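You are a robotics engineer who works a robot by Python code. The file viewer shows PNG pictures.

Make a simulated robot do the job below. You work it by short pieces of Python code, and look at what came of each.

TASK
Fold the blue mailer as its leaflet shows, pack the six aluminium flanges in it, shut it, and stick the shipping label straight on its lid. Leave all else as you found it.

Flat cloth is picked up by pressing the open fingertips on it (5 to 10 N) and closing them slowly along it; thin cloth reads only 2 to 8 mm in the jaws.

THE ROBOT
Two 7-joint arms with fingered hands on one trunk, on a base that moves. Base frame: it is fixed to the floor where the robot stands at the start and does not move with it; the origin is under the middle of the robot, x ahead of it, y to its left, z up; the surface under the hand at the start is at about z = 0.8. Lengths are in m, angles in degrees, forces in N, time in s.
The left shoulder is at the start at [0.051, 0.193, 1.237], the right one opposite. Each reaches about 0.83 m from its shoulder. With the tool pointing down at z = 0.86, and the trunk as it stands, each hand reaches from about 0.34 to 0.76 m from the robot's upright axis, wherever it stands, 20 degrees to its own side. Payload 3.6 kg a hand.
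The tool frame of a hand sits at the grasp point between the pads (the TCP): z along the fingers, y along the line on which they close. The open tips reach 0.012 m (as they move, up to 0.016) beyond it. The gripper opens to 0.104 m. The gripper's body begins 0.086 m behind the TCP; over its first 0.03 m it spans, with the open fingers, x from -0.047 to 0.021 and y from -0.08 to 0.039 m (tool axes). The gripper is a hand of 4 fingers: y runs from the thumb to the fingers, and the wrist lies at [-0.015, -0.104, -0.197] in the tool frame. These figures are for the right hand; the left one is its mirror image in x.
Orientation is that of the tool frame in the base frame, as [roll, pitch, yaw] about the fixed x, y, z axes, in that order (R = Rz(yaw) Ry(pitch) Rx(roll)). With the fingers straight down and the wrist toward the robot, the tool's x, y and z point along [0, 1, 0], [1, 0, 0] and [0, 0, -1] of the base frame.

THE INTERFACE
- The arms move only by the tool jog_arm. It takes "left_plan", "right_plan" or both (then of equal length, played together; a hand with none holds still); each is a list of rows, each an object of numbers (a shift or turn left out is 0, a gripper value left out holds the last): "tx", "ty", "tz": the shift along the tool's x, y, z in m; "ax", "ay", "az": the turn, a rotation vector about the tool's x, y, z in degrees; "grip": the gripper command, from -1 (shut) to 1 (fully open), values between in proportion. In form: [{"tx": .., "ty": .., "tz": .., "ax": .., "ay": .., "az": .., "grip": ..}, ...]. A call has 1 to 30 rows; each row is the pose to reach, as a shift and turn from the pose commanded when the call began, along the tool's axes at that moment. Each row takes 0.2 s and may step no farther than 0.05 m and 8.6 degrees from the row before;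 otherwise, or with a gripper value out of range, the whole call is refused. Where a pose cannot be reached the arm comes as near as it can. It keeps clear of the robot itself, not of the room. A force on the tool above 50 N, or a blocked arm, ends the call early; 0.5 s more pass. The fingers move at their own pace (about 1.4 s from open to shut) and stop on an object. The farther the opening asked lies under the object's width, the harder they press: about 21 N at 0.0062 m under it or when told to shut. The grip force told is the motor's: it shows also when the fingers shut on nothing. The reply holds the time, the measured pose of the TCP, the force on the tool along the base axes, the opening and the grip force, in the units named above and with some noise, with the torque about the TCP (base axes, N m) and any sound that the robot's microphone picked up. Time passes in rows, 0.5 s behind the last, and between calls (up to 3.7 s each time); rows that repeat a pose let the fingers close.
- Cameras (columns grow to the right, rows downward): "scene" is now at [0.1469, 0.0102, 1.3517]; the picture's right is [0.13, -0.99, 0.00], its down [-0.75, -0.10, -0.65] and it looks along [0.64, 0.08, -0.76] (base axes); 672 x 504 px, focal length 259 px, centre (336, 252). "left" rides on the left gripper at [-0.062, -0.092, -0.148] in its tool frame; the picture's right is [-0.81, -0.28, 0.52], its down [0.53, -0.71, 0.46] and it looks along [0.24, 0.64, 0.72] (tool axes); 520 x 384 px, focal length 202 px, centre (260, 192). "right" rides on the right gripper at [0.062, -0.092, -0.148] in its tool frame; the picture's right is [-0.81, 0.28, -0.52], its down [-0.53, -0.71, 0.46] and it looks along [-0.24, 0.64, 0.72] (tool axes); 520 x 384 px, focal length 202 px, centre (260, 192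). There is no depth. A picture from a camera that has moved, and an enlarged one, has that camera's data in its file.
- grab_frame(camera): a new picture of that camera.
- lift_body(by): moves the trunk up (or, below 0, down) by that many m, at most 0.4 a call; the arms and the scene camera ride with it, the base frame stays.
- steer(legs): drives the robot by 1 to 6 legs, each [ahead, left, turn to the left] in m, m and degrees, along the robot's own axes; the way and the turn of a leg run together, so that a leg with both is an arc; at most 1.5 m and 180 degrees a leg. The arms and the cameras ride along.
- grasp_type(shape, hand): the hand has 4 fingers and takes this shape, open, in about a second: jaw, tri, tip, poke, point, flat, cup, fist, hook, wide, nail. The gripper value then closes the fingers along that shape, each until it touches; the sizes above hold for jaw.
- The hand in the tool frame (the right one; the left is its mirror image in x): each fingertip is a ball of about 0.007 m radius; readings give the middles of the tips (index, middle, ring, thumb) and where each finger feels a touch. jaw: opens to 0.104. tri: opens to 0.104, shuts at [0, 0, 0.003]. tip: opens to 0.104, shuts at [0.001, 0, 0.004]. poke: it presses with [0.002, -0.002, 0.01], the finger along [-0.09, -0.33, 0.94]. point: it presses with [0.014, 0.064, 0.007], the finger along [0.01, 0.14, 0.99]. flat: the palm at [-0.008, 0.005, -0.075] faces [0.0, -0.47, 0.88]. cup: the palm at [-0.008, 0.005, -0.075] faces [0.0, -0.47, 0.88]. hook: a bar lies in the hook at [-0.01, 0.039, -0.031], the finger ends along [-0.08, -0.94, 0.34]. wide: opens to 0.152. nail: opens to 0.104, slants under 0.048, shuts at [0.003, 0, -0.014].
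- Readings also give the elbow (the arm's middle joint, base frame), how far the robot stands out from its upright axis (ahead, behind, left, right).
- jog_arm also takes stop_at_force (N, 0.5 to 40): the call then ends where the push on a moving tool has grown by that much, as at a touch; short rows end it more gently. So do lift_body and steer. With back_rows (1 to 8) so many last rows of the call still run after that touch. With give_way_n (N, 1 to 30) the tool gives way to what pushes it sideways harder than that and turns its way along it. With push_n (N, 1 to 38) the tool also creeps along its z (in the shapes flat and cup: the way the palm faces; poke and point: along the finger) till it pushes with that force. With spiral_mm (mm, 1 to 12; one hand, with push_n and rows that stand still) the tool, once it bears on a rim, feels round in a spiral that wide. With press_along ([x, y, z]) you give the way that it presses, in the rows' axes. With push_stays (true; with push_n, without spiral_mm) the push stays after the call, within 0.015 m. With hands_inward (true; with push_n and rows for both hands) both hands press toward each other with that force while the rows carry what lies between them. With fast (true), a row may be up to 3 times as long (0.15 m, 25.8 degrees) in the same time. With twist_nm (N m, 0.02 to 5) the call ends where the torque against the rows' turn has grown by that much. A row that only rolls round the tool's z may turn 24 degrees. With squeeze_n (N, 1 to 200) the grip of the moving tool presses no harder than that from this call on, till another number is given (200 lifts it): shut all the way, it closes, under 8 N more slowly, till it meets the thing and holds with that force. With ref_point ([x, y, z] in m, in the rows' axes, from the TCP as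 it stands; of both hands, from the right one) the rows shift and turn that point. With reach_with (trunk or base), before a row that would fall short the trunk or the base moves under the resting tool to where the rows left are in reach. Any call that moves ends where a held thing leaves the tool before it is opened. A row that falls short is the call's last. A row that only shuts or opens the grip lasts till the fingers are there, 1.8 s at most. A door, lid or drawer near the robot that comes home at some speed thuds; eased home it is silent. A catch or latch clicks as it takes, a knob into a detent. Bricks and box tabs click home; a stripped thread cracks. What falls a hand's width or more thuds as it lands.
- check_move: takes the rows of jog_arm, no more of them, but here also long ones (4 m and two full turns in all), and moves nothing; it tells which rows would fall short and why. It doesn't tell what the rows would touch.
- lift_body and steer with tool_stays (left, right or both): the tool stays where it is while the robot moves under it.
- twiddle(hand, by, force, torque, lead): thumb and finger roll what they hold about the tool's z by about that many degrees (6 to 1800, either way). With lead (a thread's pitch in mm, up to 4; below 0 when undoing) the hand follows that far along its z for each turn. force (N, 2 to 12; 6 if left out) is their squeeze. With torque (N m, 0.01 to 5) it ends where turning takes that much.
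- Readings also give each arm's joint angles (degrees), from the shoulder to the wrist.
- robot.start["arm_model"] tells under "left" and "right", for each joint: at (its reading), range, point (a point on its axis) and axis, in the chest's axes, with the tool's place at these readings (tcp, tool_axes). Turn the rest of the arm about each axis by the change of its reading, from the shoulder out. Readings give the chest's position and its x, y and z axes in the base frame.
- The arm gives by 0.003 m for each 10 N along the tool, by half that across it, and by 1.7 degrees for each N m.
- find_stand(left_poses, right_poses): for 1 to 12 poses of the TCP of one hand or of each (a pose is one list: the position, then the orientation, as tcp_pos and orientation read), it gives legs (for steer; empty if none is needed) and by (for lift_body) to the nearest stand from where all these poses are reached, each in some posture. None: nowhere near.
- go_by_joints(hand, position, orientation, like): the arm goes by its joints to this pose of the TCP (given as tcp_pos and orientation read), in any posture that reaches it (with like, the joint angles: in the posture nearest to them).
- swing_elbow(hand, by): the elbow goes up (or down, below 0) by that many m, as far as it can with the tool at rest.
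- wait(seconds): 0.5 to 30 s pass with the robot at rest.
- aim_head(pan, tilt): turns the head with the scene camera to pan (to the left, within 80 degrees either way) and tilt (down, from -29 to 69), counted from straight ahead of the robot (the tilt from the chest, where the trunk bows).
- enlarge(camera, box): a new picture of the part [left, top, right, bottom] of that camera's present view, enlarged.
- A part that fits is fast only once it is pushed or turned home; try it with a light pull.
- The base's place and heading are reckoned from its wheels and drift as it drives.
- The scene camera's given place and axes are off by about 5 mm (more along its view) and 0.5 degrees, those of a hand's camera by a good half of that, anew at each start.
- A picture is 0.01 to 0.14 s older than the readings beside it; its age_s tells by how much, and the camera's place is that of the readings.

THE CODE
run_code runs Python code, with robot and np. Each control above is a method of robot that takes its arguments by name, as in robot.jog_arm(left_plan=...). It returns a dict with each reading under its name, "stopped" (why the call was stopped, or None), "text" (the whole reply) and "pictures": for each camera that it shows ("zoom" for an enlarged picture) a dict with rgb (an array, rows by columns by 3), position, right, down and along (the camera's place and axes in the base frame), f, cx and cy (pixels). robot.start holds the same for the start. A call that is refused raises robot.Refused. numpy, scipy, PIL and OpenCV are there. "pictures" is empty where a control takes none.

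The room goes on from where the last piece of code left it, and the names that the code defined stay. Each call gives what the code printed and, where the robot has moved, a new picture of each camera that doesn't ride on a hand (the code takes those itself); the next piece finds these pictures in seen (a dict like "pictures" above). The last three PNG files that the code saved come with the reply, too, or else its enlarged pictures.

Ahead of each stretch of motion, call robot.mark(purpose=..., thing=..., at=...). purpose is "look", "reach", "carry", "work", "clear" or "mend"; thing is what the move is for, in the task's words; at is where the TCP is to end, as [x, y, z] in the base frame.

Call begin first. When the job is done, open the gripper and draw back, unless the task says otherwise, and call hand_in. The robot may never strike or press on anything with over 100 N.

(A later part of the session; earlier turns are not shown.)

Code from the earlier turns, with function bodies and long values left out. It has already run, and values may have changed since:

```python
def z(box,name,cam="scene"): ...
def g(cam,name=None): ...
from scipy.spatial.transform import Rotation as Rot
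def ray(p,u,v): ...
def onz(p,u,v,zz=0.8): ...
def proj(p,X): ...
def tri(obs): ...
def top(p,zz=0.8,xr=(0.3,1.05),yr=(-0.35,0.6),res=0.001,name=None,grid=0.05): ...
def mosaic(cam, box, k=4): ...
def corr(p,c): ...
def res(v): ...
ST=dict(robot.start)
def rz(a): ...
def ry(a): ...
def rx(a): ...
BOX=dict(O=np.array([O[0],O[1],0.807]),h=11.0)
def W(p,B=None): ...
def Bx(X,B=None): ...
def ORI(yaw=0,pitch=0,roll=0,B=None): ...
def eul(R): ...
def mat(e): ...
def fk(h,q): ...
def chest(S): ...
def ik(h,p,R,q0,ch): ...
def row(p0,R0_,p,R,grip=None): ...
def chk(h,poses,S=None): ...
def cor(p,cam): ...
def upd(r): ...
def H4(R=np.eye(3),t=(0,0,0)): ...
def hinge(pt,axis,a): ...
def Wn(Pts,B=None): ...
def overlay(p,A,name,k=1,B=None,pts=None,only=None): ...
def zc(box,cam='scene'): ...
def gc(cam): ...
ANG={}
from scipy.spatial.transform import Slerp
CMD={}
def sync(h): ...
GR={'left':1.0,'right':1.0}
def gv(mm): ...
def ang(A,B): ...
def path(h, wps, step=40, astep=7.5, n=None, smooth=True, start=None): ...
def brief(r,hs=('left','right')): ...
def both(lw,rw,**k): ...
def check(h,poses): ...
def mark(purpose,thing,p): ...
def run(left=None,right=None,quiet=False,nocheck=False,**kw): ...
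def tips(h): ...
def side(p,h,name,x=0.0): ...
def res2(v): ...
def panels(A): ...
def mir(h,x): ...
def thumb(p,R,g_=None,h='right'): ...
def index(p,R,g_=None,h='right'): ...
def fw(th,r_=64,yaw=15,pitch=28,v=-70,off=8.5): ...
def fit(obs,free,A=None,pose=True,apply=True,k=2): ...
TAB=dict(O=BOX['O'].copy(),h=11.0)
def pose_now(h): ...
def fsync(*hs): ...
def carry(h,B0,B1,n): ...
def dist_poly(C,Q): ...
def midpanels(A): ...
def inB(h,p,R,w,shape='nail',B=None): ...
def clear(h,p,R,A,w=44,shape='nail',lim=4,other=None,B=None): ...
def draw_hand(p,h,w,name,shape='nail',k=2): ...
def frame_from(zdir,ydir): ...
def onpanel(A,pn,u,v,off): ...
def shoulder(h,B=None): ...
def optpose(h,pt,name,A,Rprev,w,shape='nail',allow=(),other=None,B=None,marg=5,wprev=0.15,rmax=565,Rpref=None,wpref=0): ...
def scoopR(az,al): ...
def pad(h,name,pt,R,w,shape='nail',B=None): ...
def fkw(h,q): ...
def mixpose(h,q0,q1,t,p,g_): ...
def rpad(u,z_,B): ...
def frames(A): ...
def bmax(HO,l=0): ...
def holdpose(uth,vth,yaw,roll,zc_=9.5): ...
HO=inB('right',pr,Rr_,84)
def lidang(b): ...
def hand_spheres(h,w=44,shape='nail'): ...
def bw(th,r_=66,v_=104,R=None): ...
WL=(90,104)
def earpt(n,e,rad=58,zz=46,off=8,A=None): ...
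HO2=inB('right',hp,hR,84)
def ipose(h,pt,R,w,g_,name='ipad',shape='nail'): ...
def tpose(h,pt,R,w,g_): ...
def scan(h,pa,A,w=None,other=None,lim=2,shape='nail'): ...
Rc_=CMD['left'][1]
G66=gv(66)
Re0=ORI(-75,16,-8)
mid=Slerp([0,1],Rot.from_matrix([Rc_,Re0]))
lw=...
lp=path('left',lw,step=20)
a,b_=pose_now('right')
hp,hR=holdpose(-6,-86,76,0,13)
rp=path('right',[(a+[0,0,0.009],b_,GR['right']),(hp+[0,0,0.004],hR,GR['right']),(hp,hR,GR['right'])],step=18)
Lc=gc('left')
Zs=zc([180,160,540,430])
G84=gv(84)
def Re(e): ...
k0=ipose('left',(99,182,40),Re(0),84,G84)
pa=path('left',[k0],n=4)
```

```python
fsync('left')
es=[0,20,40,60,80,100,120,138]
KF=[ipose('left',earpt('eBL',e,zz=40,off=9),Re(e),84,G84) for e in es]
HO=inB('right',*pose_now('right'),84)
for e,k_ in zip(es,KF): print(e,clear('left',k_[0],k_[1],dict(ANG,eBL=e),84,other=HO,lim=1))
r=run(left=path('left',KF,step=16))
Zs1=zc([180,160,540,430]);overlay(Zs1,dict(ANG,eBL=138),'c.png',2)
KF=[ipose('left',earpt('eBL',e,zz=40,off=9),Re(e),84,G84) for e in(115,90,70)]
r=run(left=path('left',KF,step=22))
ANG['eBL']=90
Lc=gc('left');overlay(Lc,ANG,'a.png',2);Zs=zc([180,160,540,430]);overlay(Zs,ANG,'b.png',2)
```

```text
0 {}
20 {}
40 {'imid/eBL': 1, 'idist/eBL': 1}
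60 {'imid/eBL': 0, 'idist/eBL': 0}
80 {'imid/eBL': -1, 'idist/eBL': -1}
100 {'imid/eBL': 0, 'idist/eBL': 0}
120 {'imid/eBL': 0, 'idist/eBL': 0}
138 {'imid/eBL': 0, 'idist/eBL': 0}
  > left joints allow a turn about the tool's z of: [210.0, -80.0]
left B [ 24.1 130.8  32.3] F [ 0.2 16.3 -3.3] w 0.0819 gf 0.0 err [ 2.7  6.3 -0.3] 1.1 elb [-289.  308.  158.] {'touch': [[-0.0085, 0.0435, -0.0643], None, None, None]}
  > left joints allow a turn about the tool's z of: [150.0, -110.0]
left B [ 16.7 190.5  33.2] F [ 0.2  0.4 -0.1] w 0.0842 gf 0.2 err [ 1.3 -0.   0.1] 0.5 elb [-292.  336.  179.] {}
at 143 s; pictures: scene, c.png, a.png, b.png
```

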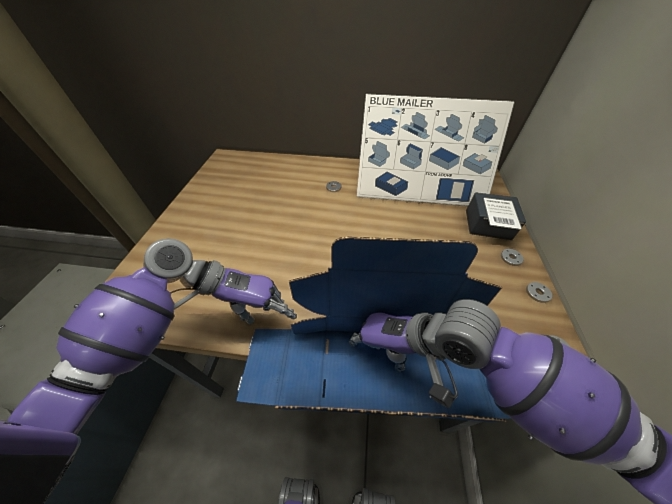

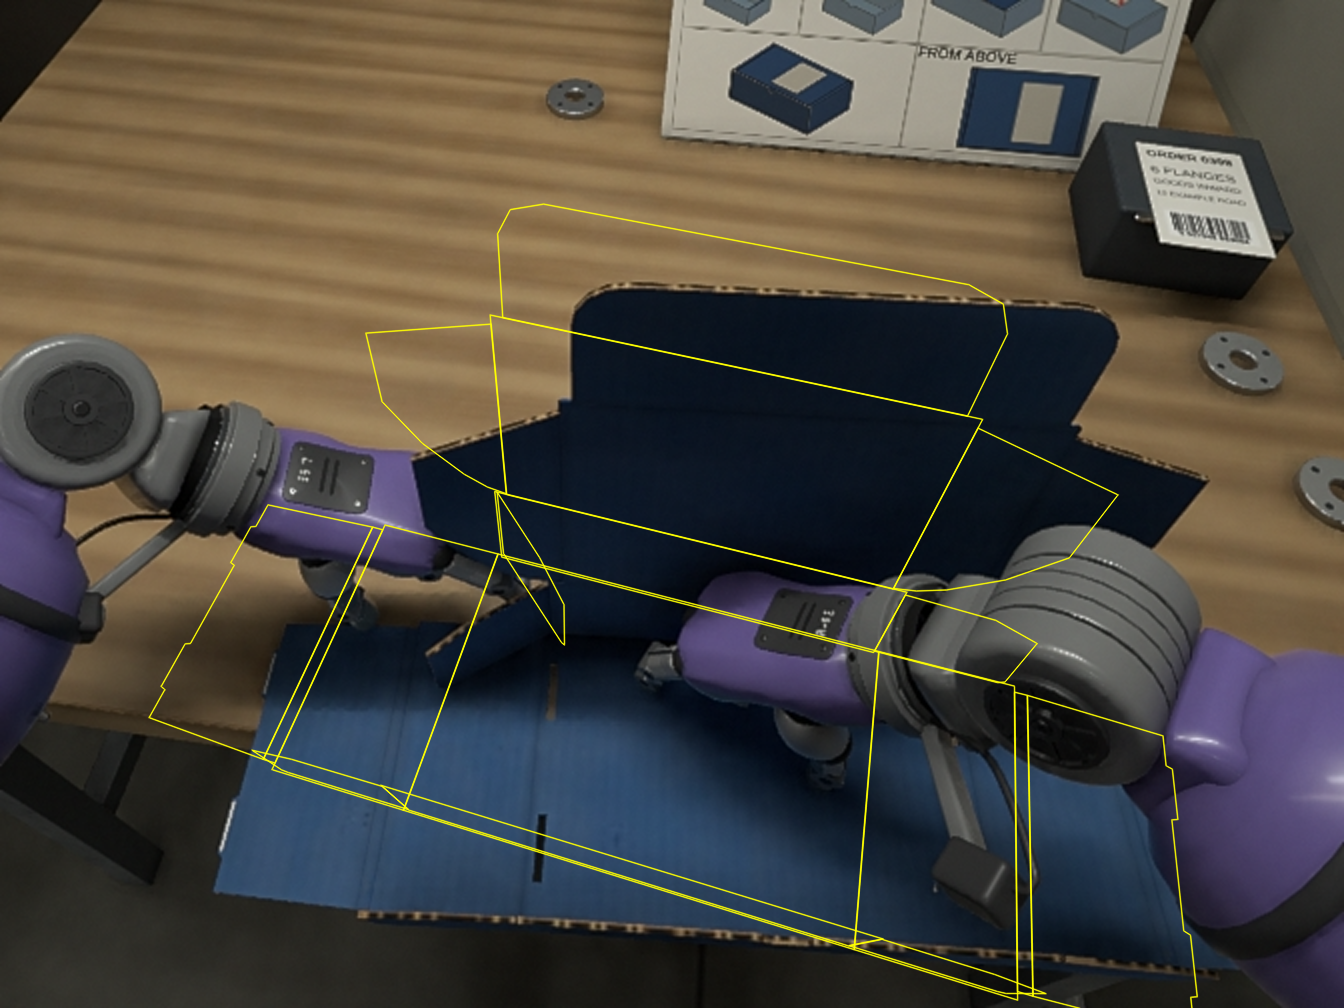

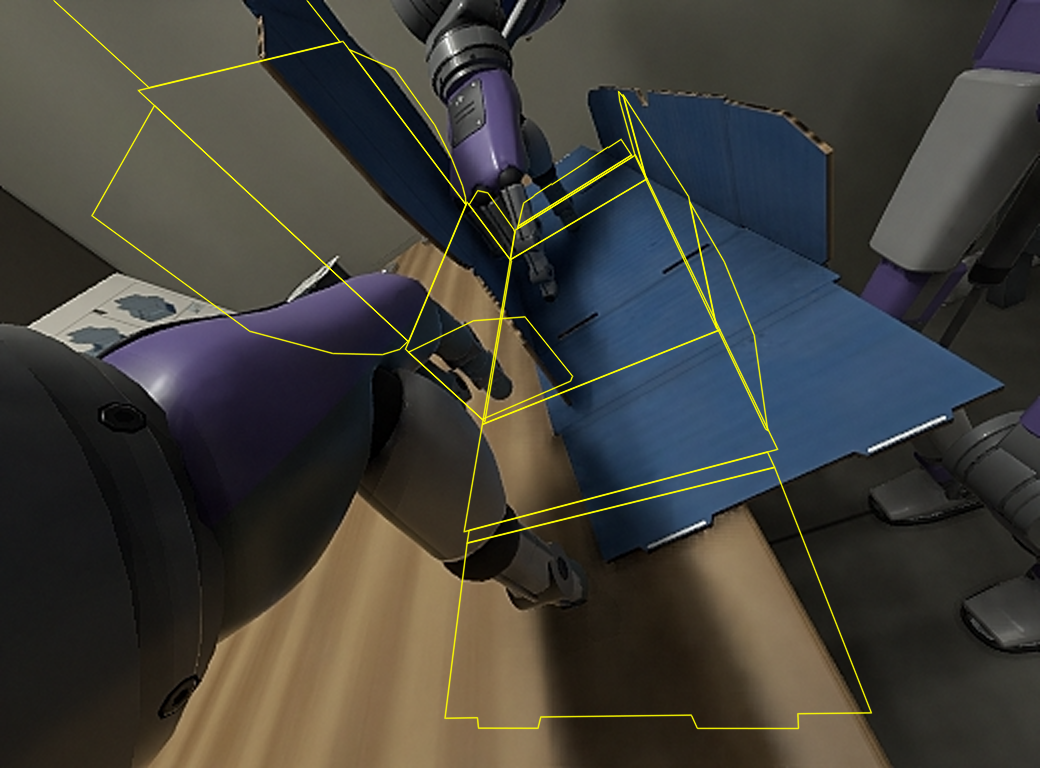

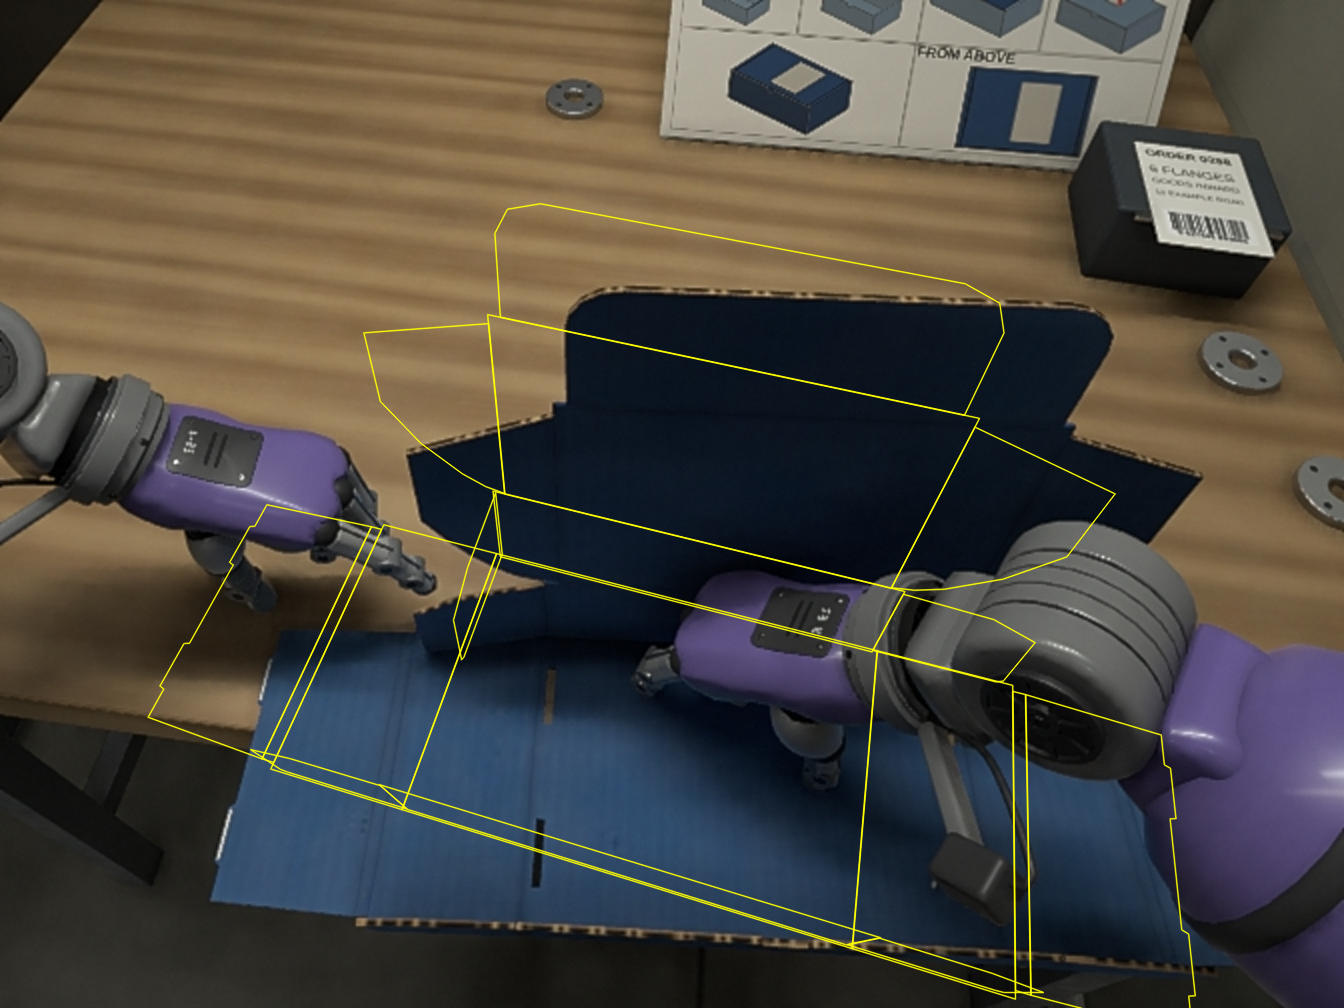

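```python
Rc=gc('right')
B_,A_=fit([(Zs,'iL',(70.3,271),(280,631)),(Zs,'iL',(-70.3,271),(211,900)),(Zs,'base',(56,112.8),(546,669)),(Zs,'base',(-56,112.8),(532,886)),(Lc,'iL',(70.3,271),(608,560)),(Lc,'iL',(-70.3,271),(1003,385)),(Lc,'sL',(-77,192.5),(838,275)),
(Zs,'wR',(269.5,-171.5),(1202,475)),(Zs,'wL',(269.5,171.5),(407,454)),(Zs,'l',(299,107),(553,403)),(Zs,'l',(299,-107),(1074,425)),(Zs,'eBL',(132.4,186),(416,616)),(Zs,'b',(151.5,114),(548,583)),(Lc,'eFL',(-132.4,186),(831,152)),(Lc,'f',(-150.5,114),(725,97))],['b','l','wL','eBL','f'],A=dict(ANG,eBL=20))
print(Bx(BOX['O'],TAB),Bx(tips('right')),Bx(tips('left')))
edge=lambda v_: [Bx(W((-121,x,0),TAB))[:2].round() for x in v_]
print(edge((-250,-150,-50,50,150)))
def com(A):
    m=0;c=np.zeros(3)
    for k,Q in midpanels(A).items():
        for i in range(1,len(Q)-1):
            a_=np.linalg.norm(np.cross(Q[i]-Q[0],Q[i+1]-Q[0]))/2;m+=a_;c+=a_*(Q[0]+Q[i]+Q[i+1])/3
    return c/m
print(com(ANG),Bx(W(com(ANG)),TAB))
overlay(Zs,ANG,'b.png',2);overlay(Rc,ANG,'c.png',2,pts=[W((-121,v_,-2),TAB) for v_ in range(-50,501,50)])
```

```text
shift [-14.1 -58.5   0. ] h 15.71 {'b': np.float64(92.3), 'l': np.float64(-5.6), 'wL': np.float64(6.4), 'eBL': np.float64(11.3), 'f': np.float64(82.0)} res mm [ 1.7  0.1  0.6  1.   1.6 -0.5  0.3  0.8  0.4  0.  -0.3  0.4  0.5  0.9 -0.5 -0.3  0.1  0.   0.2  0.4  0.1  0.1 -1.2  0.1 -1.4 -0.2 -0.7  1.9  1.8  0.9]
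[-112.9455  -65.8249    0.    ] [[ 48.4333  59.6975   5.7126]
 [ 32.3511   6.6371  57.1749]
 [ 43.9237  -4.0116  66.2296]
 [  2.3881 -30.9795   7.0908]] [[ 86.1474 187.2408  40.5023]
 [ 94.6346 250.4803  77.7309]
 [110.1245 256.5236  84.6621]
 [ 83.0958 284.215   18.8053]]
[array([ -23., -183.]), array([-15., -83.]), array([-7., 16.]), array([  1., 116.]), array([ 10., 216.])]
[23.4044 -0.0227 61.9432] [-89.6182 -63.9253  61.9432]
at 143 s; pictures: b.png, c.png
```

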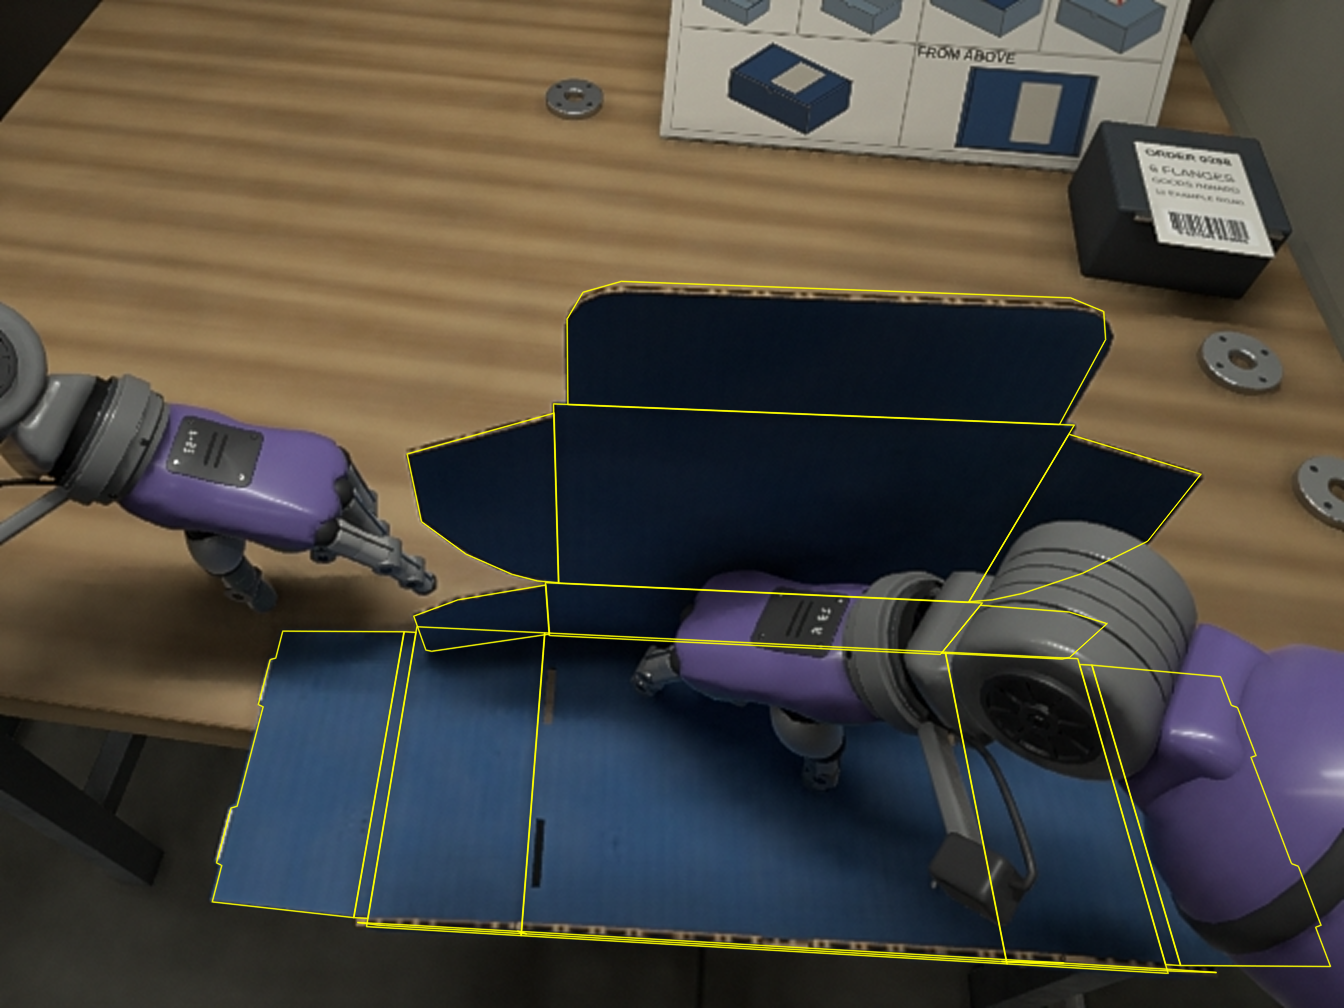

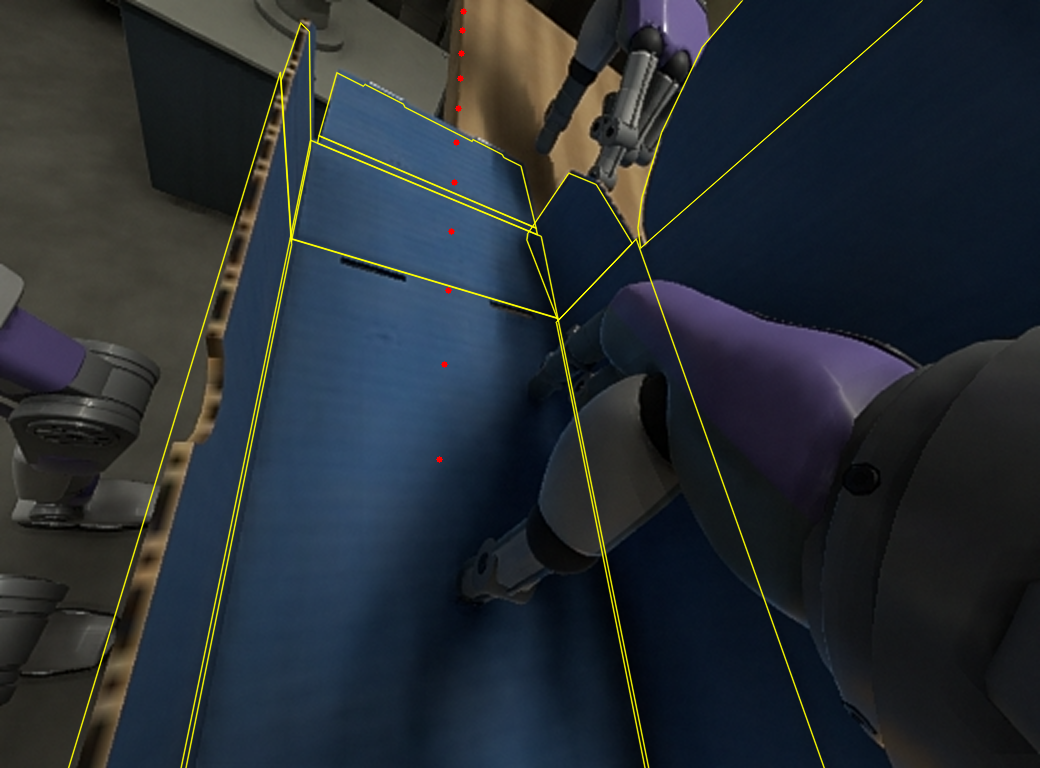

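```python
a=zc([265,300,349,363]);overlay(a,None,'a.png',2)
a=zc([220,130,324,207],'left');overlay(a,None,'b.png',2)
a=zc([240,80,344,157+10],'right');overlay(a,None,'c.png',2)
# replay of the sweep with the old box pose
Bold=dict(O=W((-90.4,-10.2,0),TAB),h=3.06)
sav=dict(BOX);BOX.update(Bold);Aold=dict(f=83.5,b=88.5,l=0,wL=2)
for e in range(0,100,10):
    k_=ipose('left',earpt('eBL',e,zz=40,off=9,A=Aold),Re(e),84,G84)
    print(e,clear('left',k_[0],k_[1],dict(Aold,eBL=e),84,lim=16))
BOX.update(sav)
```

```text
0 {'iprox/eBL': 12, 'imid/eBL': 2, 'idist/eBL': 3, 'ipad/eBL': 1, 'tpad/iL': 12, 'tpad/table': 14}
10 {'iprox/eBL': 13, 'imid/eBL': 2, 'idist/eBL': 2, 'ipad/eBL': 1, 'tpad/iL': 12, 'tpad/table': 14}
20 {'iprox/eBL': 13, 'imid/eBL': 2, 'idist/eBL': 2, 'ipad/eBL': 1, 'tpad/iL': 12, 'tpad/table': 14}
30 {'iprox/eBL': 13, 'imid/eBL': 1, 'idist/eBL': 1, 'ipad/eBL': 1, 'tpad/iL': 12, 'tpad/table': 14}
40 {'iprox/eBL': 14, 'imid/eBL': 1, 'idist/eBL': 1, 'ipad/eBL': 1, 'tpad/iL': 12, 'tpad/table': 14}
50 {'iprox/eBL': 14, 'imid/eBL': 0, 'idist/eBL': 0, 'ipad/eBL': 1, 'tpad/iL': 12, 'tpad/table': 14}
60 {'iprox/eBL': 15, 'imid/eBL': 0, 'idist/eBL': 0, 'ipad/eBL': 1, 'tpad/iL': 12, 'tpad/table': 14}
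70 {'iprox/eBL': 15, 'imid/eBL': 0, 'idist/eBL': 0, 'ipad/eBL': 1, 'tpad/iL': 11, 'tpad/table': 13}
80 {'iprox/eBL': 15, 'imid/eBL': -1, 'idist/eBL': -1, 'ipad/eBL': 1, 'tpad/iL': 11, 'tpad/table': 13}
90 {'iprox/eBL': 16, 'imid/eBL': -1, 'idist/eBL': -1, 'ipad/eBL': 1, 'tpad/iL': 11, 'tpad/table': 13}
at 143 s; pictures: a.png, b.png, c.png
```

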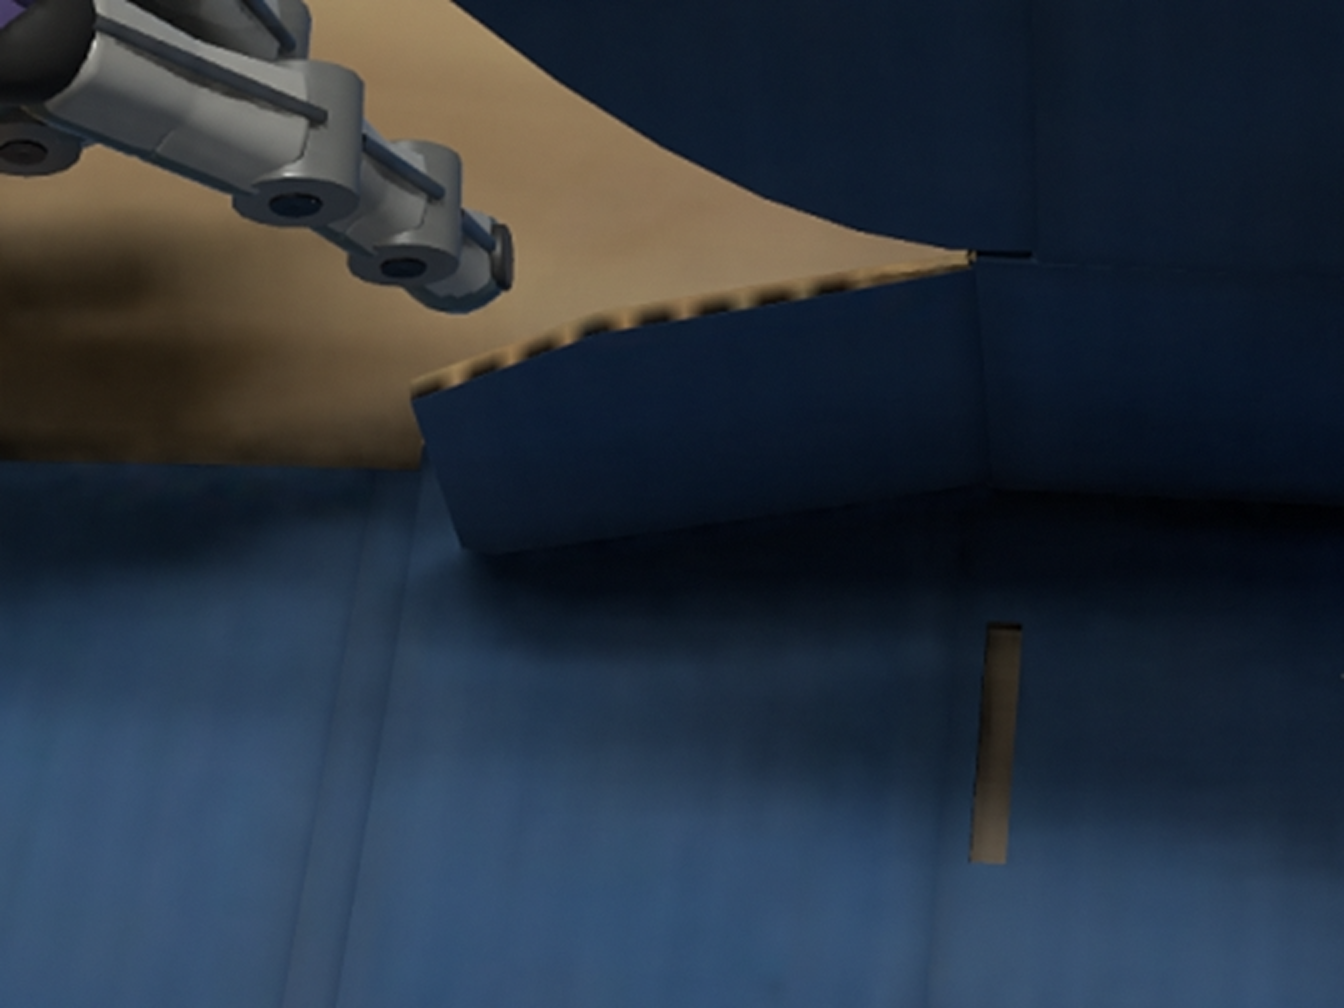

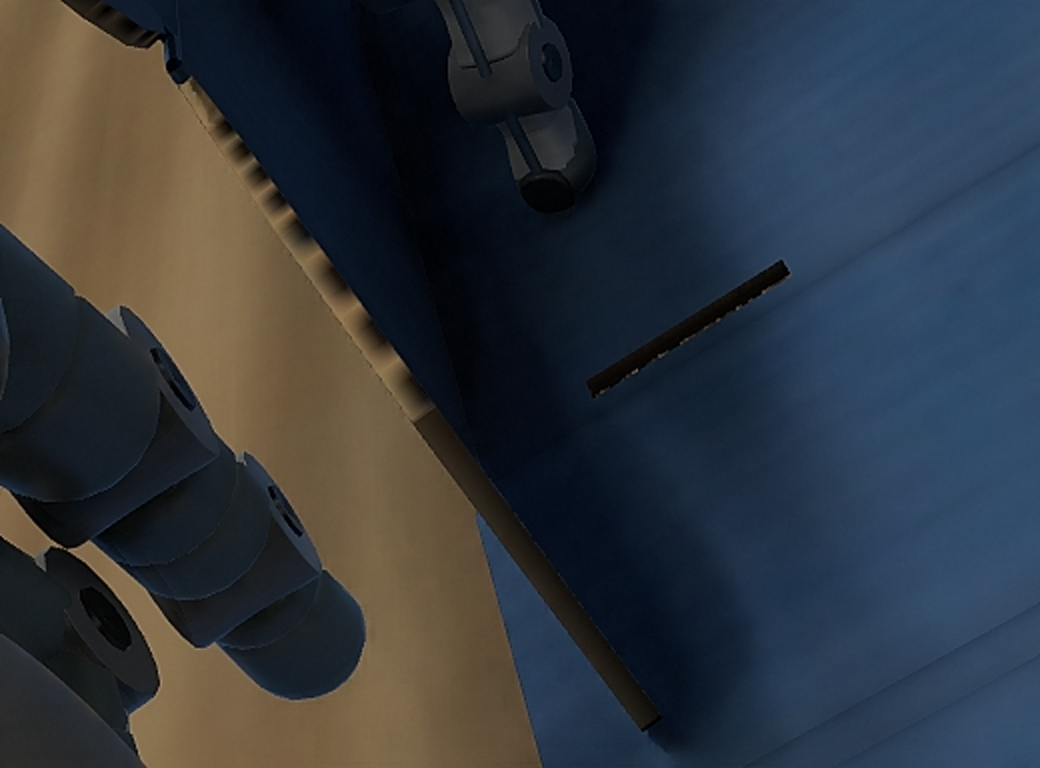

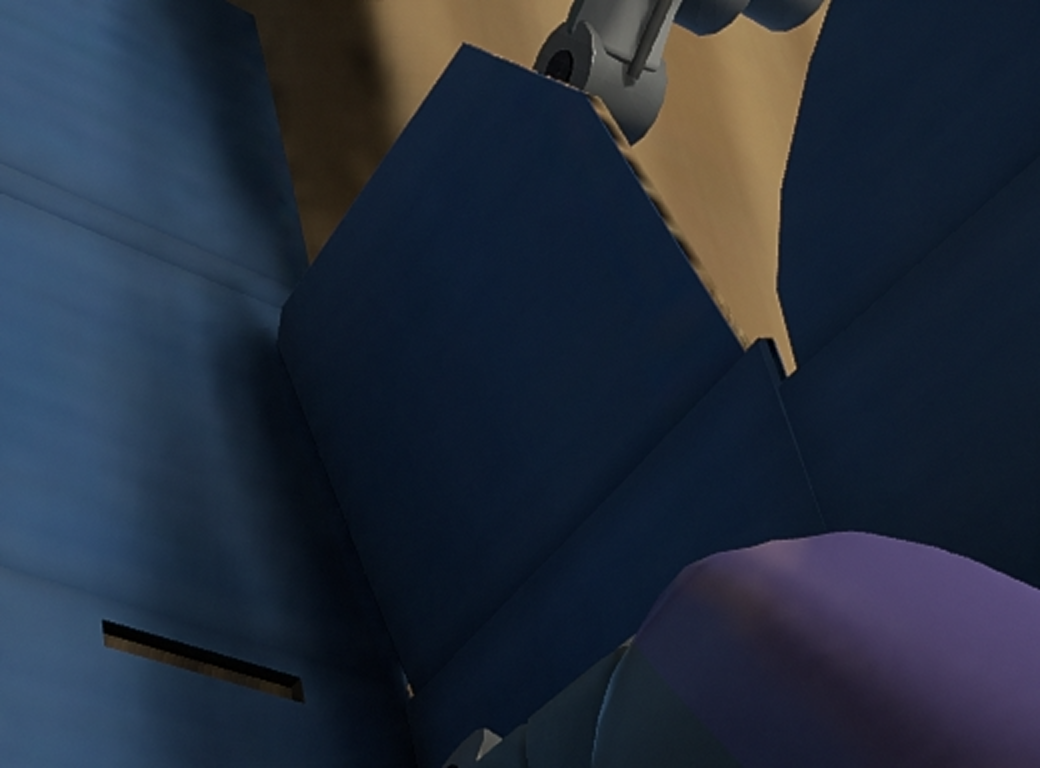

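```python
fsync('left')
a,b_=pose_now('right');CMD['right']=[a-np.array([0,0,0.0065]),b_]
B1=dict(O=W((-72,-66,0),TAB),h=11.0)
def inbox(B,f):
    sav=dict(BOX);BOX.update(B)
    try: return f()
    finally: BOX.update(sav)
k1=ipose('right',(52,58,15),ORI(68,0,-16),84,GR['right']);k2=ipose('right',(66,58,14),ORI(70,0,-27),84,GR['right'])
k3=inbox(B1,lambda:ipose('right',(68.5,56,14),ORI(72,0,-27),84,GR['right']))
print(clear('right',*k2[:2],ANG,84,lim=8),inbox(B1,lambda:clear('right',*k3[:2],ANG,84,lim=8)))
rp=path('right',[(a+[0,0,0.006],b_,GR['right']),k1,k2],step=12)
n0=len(rp);rp+=path('right',[k3],step=8,start=rp[-1])
def Re(e): return ORI(-80-20*np.clip((e-60)/70,0,1),3+9*np.clip((e-40)/60,0,1),-10+10*min(1,e/90))
def ez(e): return 14+14*np.clip((e-40)/60,0,1)
kl=inbox(B1,lambda:ipose('left',(98,192,18),Re(0),84,G84))
lp=path('left',[kl],n=n0+3)
print(len(lp),len(rp))
mark('mend','blue mailer',k3[0])
r=run(left=lp,right=rp)
BOX.update(B1)
Lc=gc('left');overlay(Lc,ANG,'a.png',2);Zs=zc([200,170,560,440]);overlay(Zs,ANG,'b.png',2)
```

```text
{'tpad/base': 8, 'ipad/base': 7, 'imid/b': 7, 'idist/b': 7, 'ring/b': 1, 'ipad/b': 3, 'ring/l': 4} {'tpad/base': 8, 'ipad/base': 7, 'imid/b': 5, 'idist/b': 5, 'ring/b': -3, 'ipad/b': 1, 'ring/l': 1}
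8 11
  > left joints allow a turn about the tool's z of: [120.0, -180.0]
  > right joints allow a turn about the tool's z of: [60.0, -240.0]
left B [149.1 228.1  16.9] F [-0.2  0.3  0. ] w 0.0832 gf 0.0 err [-2.3 -0.5 -2.3] 0.4 elb [-93. 409. 192.] {}
right B [92.2  3.1 15.1] F [-0.9  0.5  0.8] w 0.0859 gf 0.1 err [-1.8  1.1 -2.9] 0.5 elb [-195. -295.  191.] {}
at 146 s; pictures: scene, a.png, b.png
```

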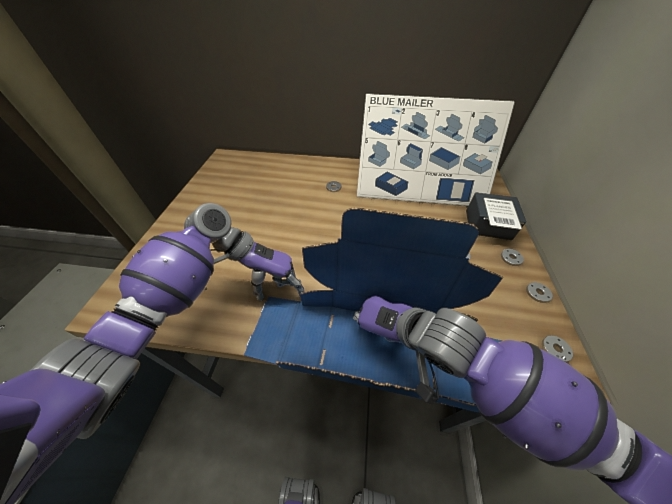

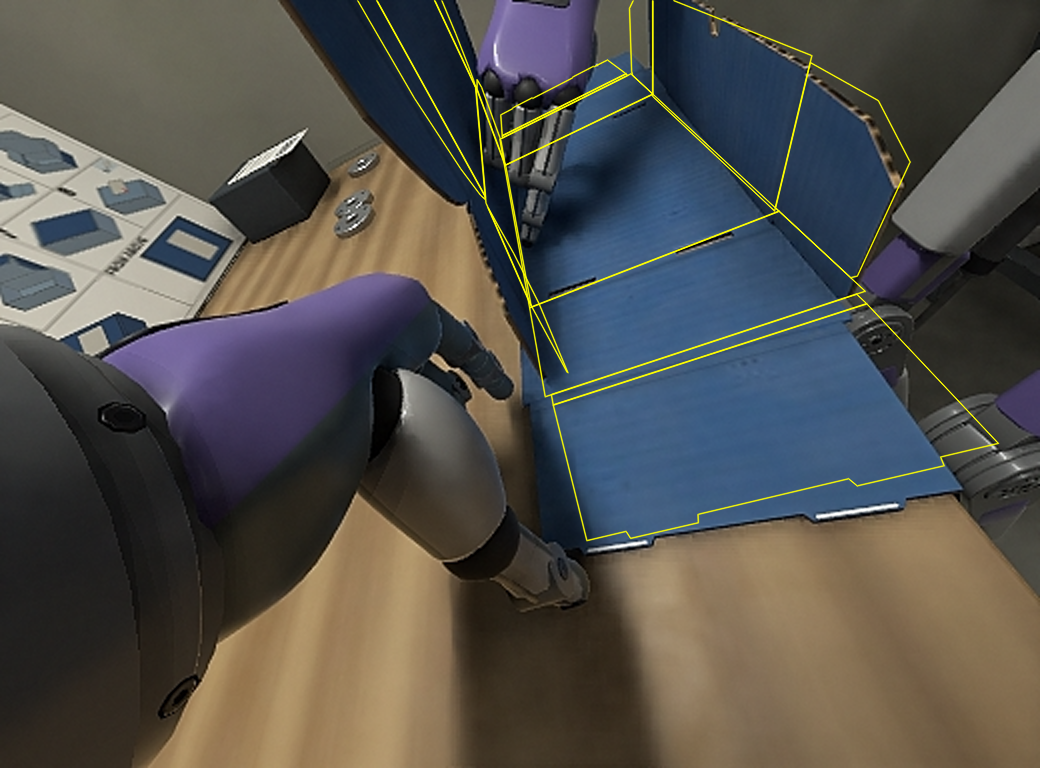

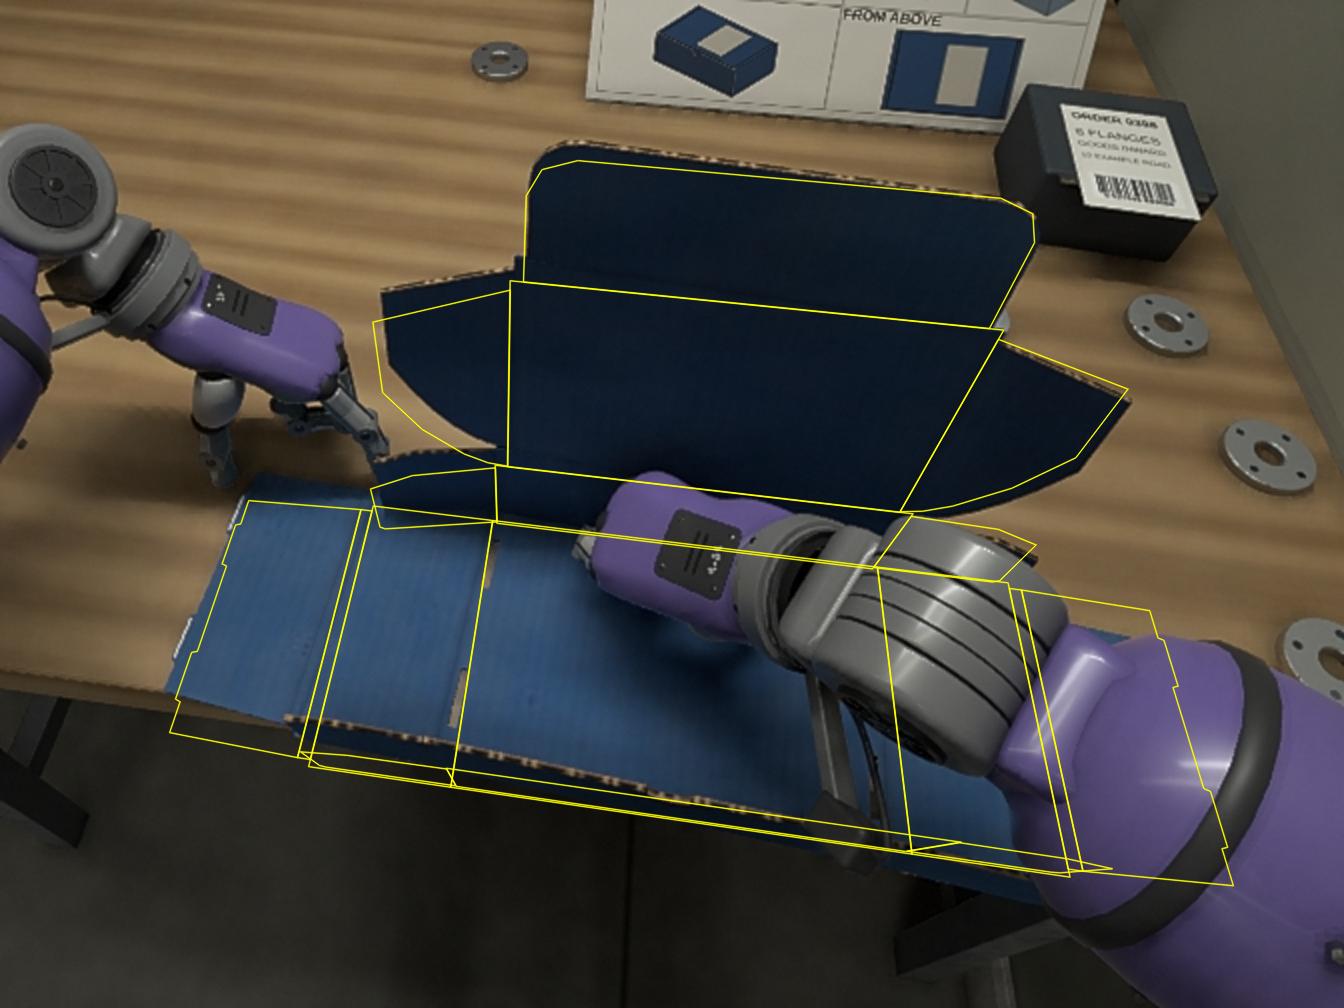

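```python
fit([(Zs,'iL',(70.3,271),(251,476)),(Zs,'iL',(-70.3,271),(166,689)),(Zs,'base',(-56,112.8),(450,725)),(Lc,'iL',(-70.3,271),(960,490)),(Lc,'sL',(77,192.5),(524,405)),(Lc,'sL',(-77,192.5),(849,309)),
(Zs,'wR',(269.5,-171.5),(1131,401)),(Zs,'wL',(269.5,171.5),(381,292)),(Zs,'l',(299,107),(515,257)),(Zs,'eBL',(132.4,186),(373,462)),(Zs,'b',(151.5,114),(500,447)),(Lc,'eFL',(-132.4,186),(902,185)),(Zs,'eFL',(-132.4,186),(286,718))],['b','l','wL','eBL','f'])
print(Bx(BOX['O'],TAB))
fsync('left','right')
hp,hR=holdpose(-22,-72,76,-4,13)
rp=path('right',[(CMD['right'][0]+rz(BOX['h'])@np.array([-.02,0,.004]),CMD['right'][1],GR['right']),(hp,hR,GR['right'])],step=22)
scan('right',rp,ANG)
kl=ipose('left',earpt('eBL',0,zz=ez(0),off=10),Re(0),84,G84)
lp=path('left',[kl],n=len(rp));scan('left',lp,ANG)
mark('reach','blue mailer ear',kl[0])
r=run(left=lp,right=rp)
mark('work','blue mailer',hp-[0,0,0.006])
r=run(right=[(hp,hR,GR['right'])]*5,push_n=30,push_stays=True)
def earK(h,n,es,R,zf,g_,w=84,off=9): return [ipose(h,earpt(n,e,zz=zf(e),off=off),R(e),w,g_) for e in es]
KF=earK('left','eBL',[15,30,45,60],Re,ez,G84)
mark('work','blue mailer ear',KF[-1][0])
r=run(left=path('left',KF,step=10),stop_at_force=2.5)
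Lc=gc('left');overlay(Lc,dict(ANG,eBL=60),'a.png',2);Zs=zc([200,170,560,440]);overlay(Zs,dict(ANG,eBL=60),'b.png',2)
```

```text
shift [0.  6.2 0. ] h 7.09 {'b': np.float64(88.9), 'l': np.float64(-3.0), 'wL': np.float64(5.3), 'eBL': np.float64(10.3), 'f': np.float64(80.7)} res mm [ 3.4 -0.6 -1.4  3.2 -0.5  1.7 -1.  -1.  -0.5 -0.1 -0.6  3.8 -0.5 -0.7 -0.2 -0.  -0.3  0.7  0.6  0.1 -1.7 -0.2 -2.3  1.9 -1.   2.6]
[-71.9554 -59.7695   0.    ]
3 {'tpad/iL': 2}
  > left joints allow a turn about the tool's z of: [120.0, -180.0]
  > right joints allow a turn about the tool's z of: [100.0, -240.0]
left B [ 81.4 223.1  13.5] F [-0.6 -0.5  0.5] w 0.0835 gf 0.0 err [ 0.3  1.1 -0.6] 0.3 elb [-180.  373.  189.] {'touch': [None, None, None, [0.0008, -0.0514, 0.0108]]}
right B [ -7.8 -23.5  17.3] F [ 0.3 -0.2 -0.2] w 0.0859 gf 0.2 err [1.4 0.3 1. ] 0.4 elb [-186. -369.  229.] {}
  > right joints allow a turn about the tool's z of: [100.0, -230.0]
right B [ -6.3 -22.1   8.7] F [-4.7 -3.1 31.3] w 0.0821 gf 0.1 err [-1.1 -0.4  9.4] 0.0 elb [-190. -369.  225.] {'mean force': [-2.11, -0.59, 19.29], 'touch': [[0.0032, 0.0531, 0.0109], None, None, [0.0042, -0.0586, 0.009]]}
STOPPED: stopped in row 5 (left hand): the force on the tool changed by as much as was asked; the commanded pose now lies on the row's line, as far along as the tool got
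  > left joints allow a turn about the tool's z of: [140.0, -180.0]
  > stopped in row 5 (left hand): the force on the tool changed by as much as was asked; the commanded pose now lies on the row's line, as far along as the tool got
left B [ 46.6 218.9  13.2] F [0.9 0.8 0. ] w 0.0831 gf 0.0 err [0. 0. 0.] 0.0 elb [-219.  386.  179.] {'touch': [[-0.0082, 0.0511, -0.0105], None, None, None]}
at 151 s; pictures: scene, a.png, b.png
```

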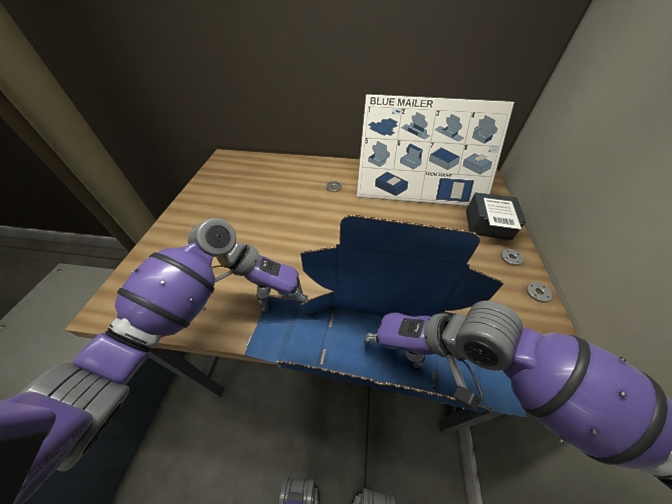

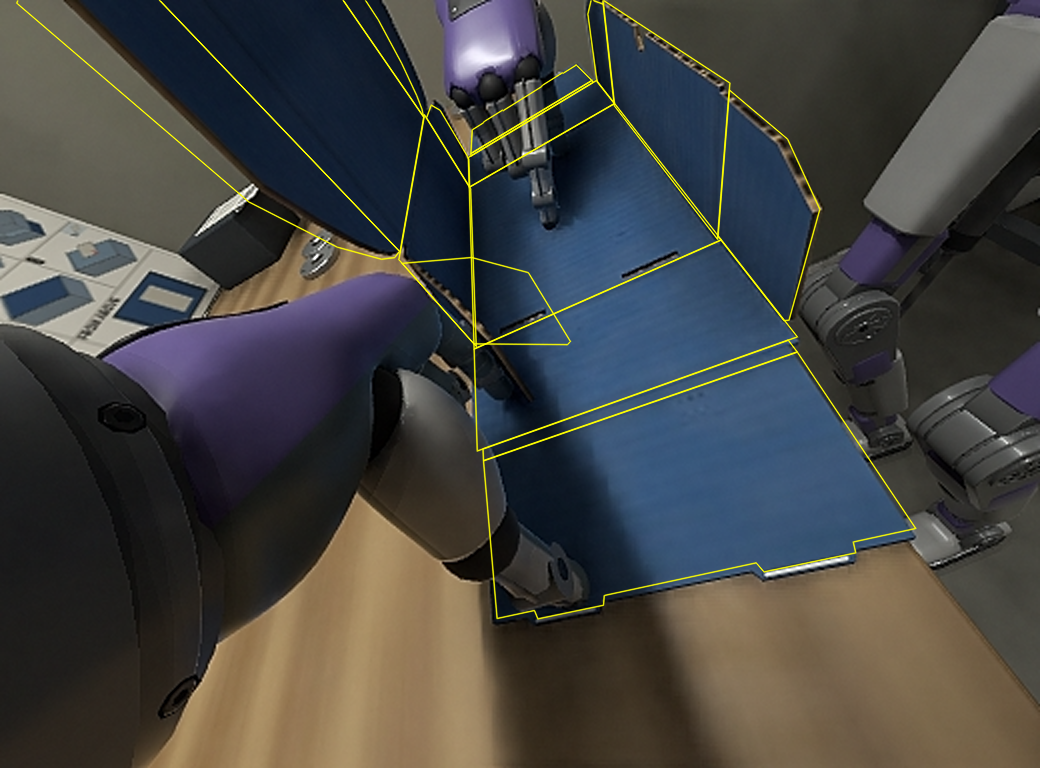

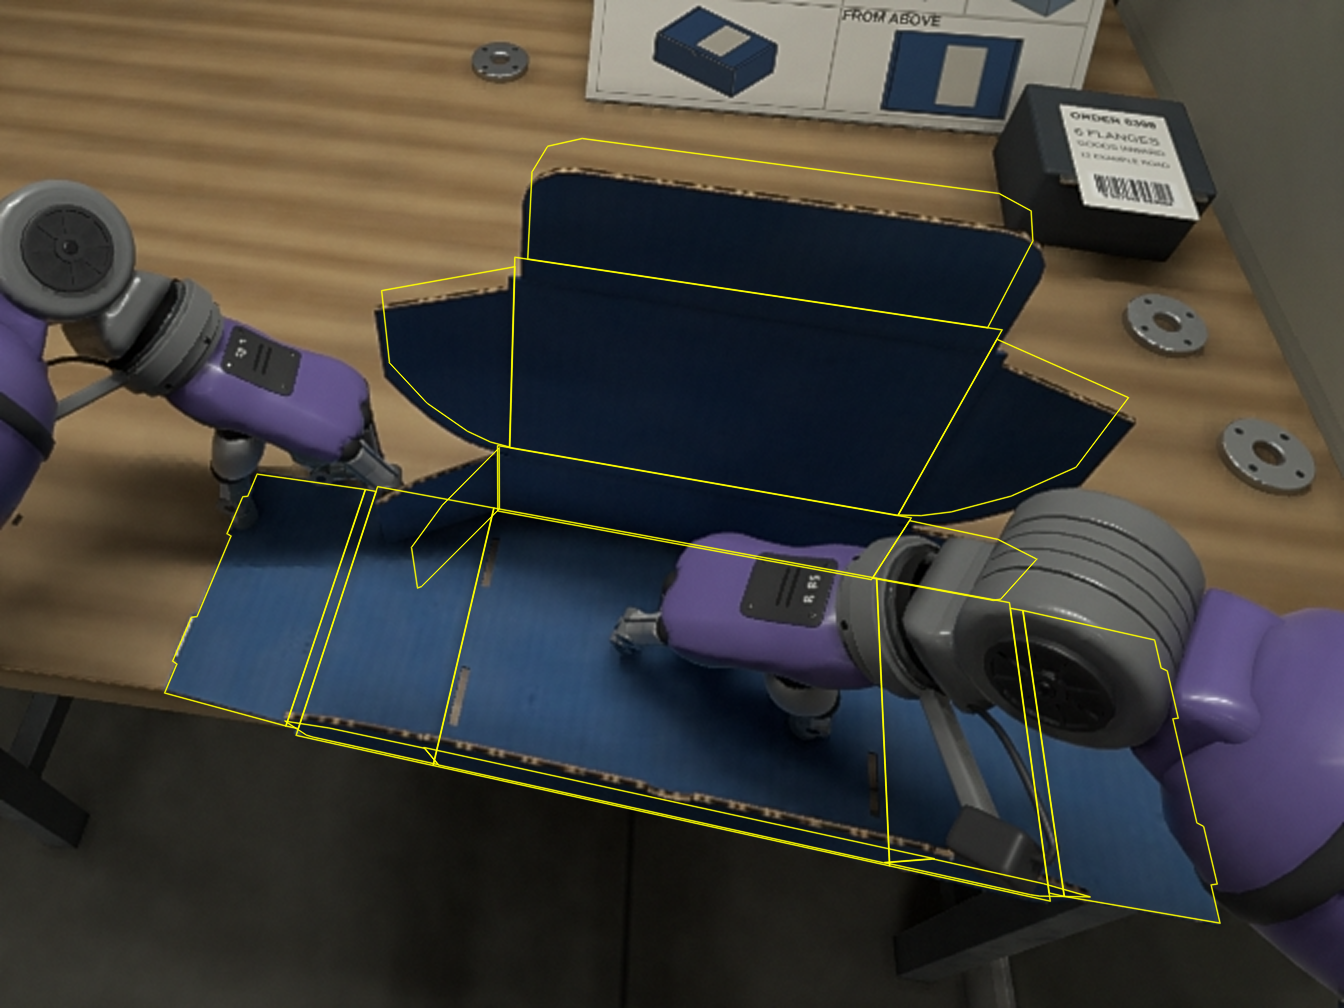

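```python
ANG.update(b=90,l=-1);BOX['O']=W((0,1,0))
def ez(e): return 19+12*np.clip((e-40)/60,0,1)
KF=earK('left','eBL',[45,60,80,100,120,138],Re,ez,G84)
HO=inB('right',*pose_now('right'),84)
for e,k_ in zip([45,60,80,100,120,138],KF): print(e,clear('left',k_[0],k_[1],dict(ANG,eBL=e),84,other=HO,lim=5))
mark('work','blue mailer ear',KF[-1][0])
r=run(left=path('left',KF,step=12),stop_at_force=4.5)
Lc=gc('left');overlay(Lc,dict(ANG,eBL=138),'a.png',2);Zs=zc([200,170,560,440]);overlay(Zs,dict(ANG,eBL=138),'b.png',2)
```

```text
45 {'iprox/eBL': 1, 'imid/eBL': -1, 'idist/eBL': -1, 'ipad/eBL': 1}
60 {'iprox/eBL': 2, 'imid/eBL': -1, 'idist/eBL': -1, 'ipad/eBL': 1}
80 {'imid/eBL': -2, 'idist/eBL': -2, 'ipad/eBL': 1, 'tpad/iL': 5}
100 {'imid/eBL': -1, 'idist/eBL': -1, 'ipad/eBL': 1, 'tpad/iL': 4}
120 {'imid/eBL': -1, 'idist/eBL': -1, 'ring/eBL': 4, 'ipad/eBL': 1, 'palm/wL': -2, 'tpad/sL': 4, 'tpad/rL': 5}
138 {'ring/b': 2, 'ring/l': 3, 'palm/l': 0, 'idist/eBL': 0, 'ipad/eBL': 1, 'imid/eBL': 0, 'ring/eBL': -8, 'mid/eBL': 4, 'ring/wL': 2, 'palm/wL': -16, 'cuff/wL': -5, 'tpad/sL': 4}
  > left joints allow a turn about the tool's z of: [130.0, -110.0]
left B [ 39.3 124.8  24.1] F [0.2 2.6 0.5] w 0.0841 gf 0.2 err [-2.  -0.4  0.1] 0.3 elb [-196.  350.  172.] {'touch': [None, None, [0.0369, 0.0277, -0.0324], None]}
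at 156 s; pictures: scene, a.png, b.png
```

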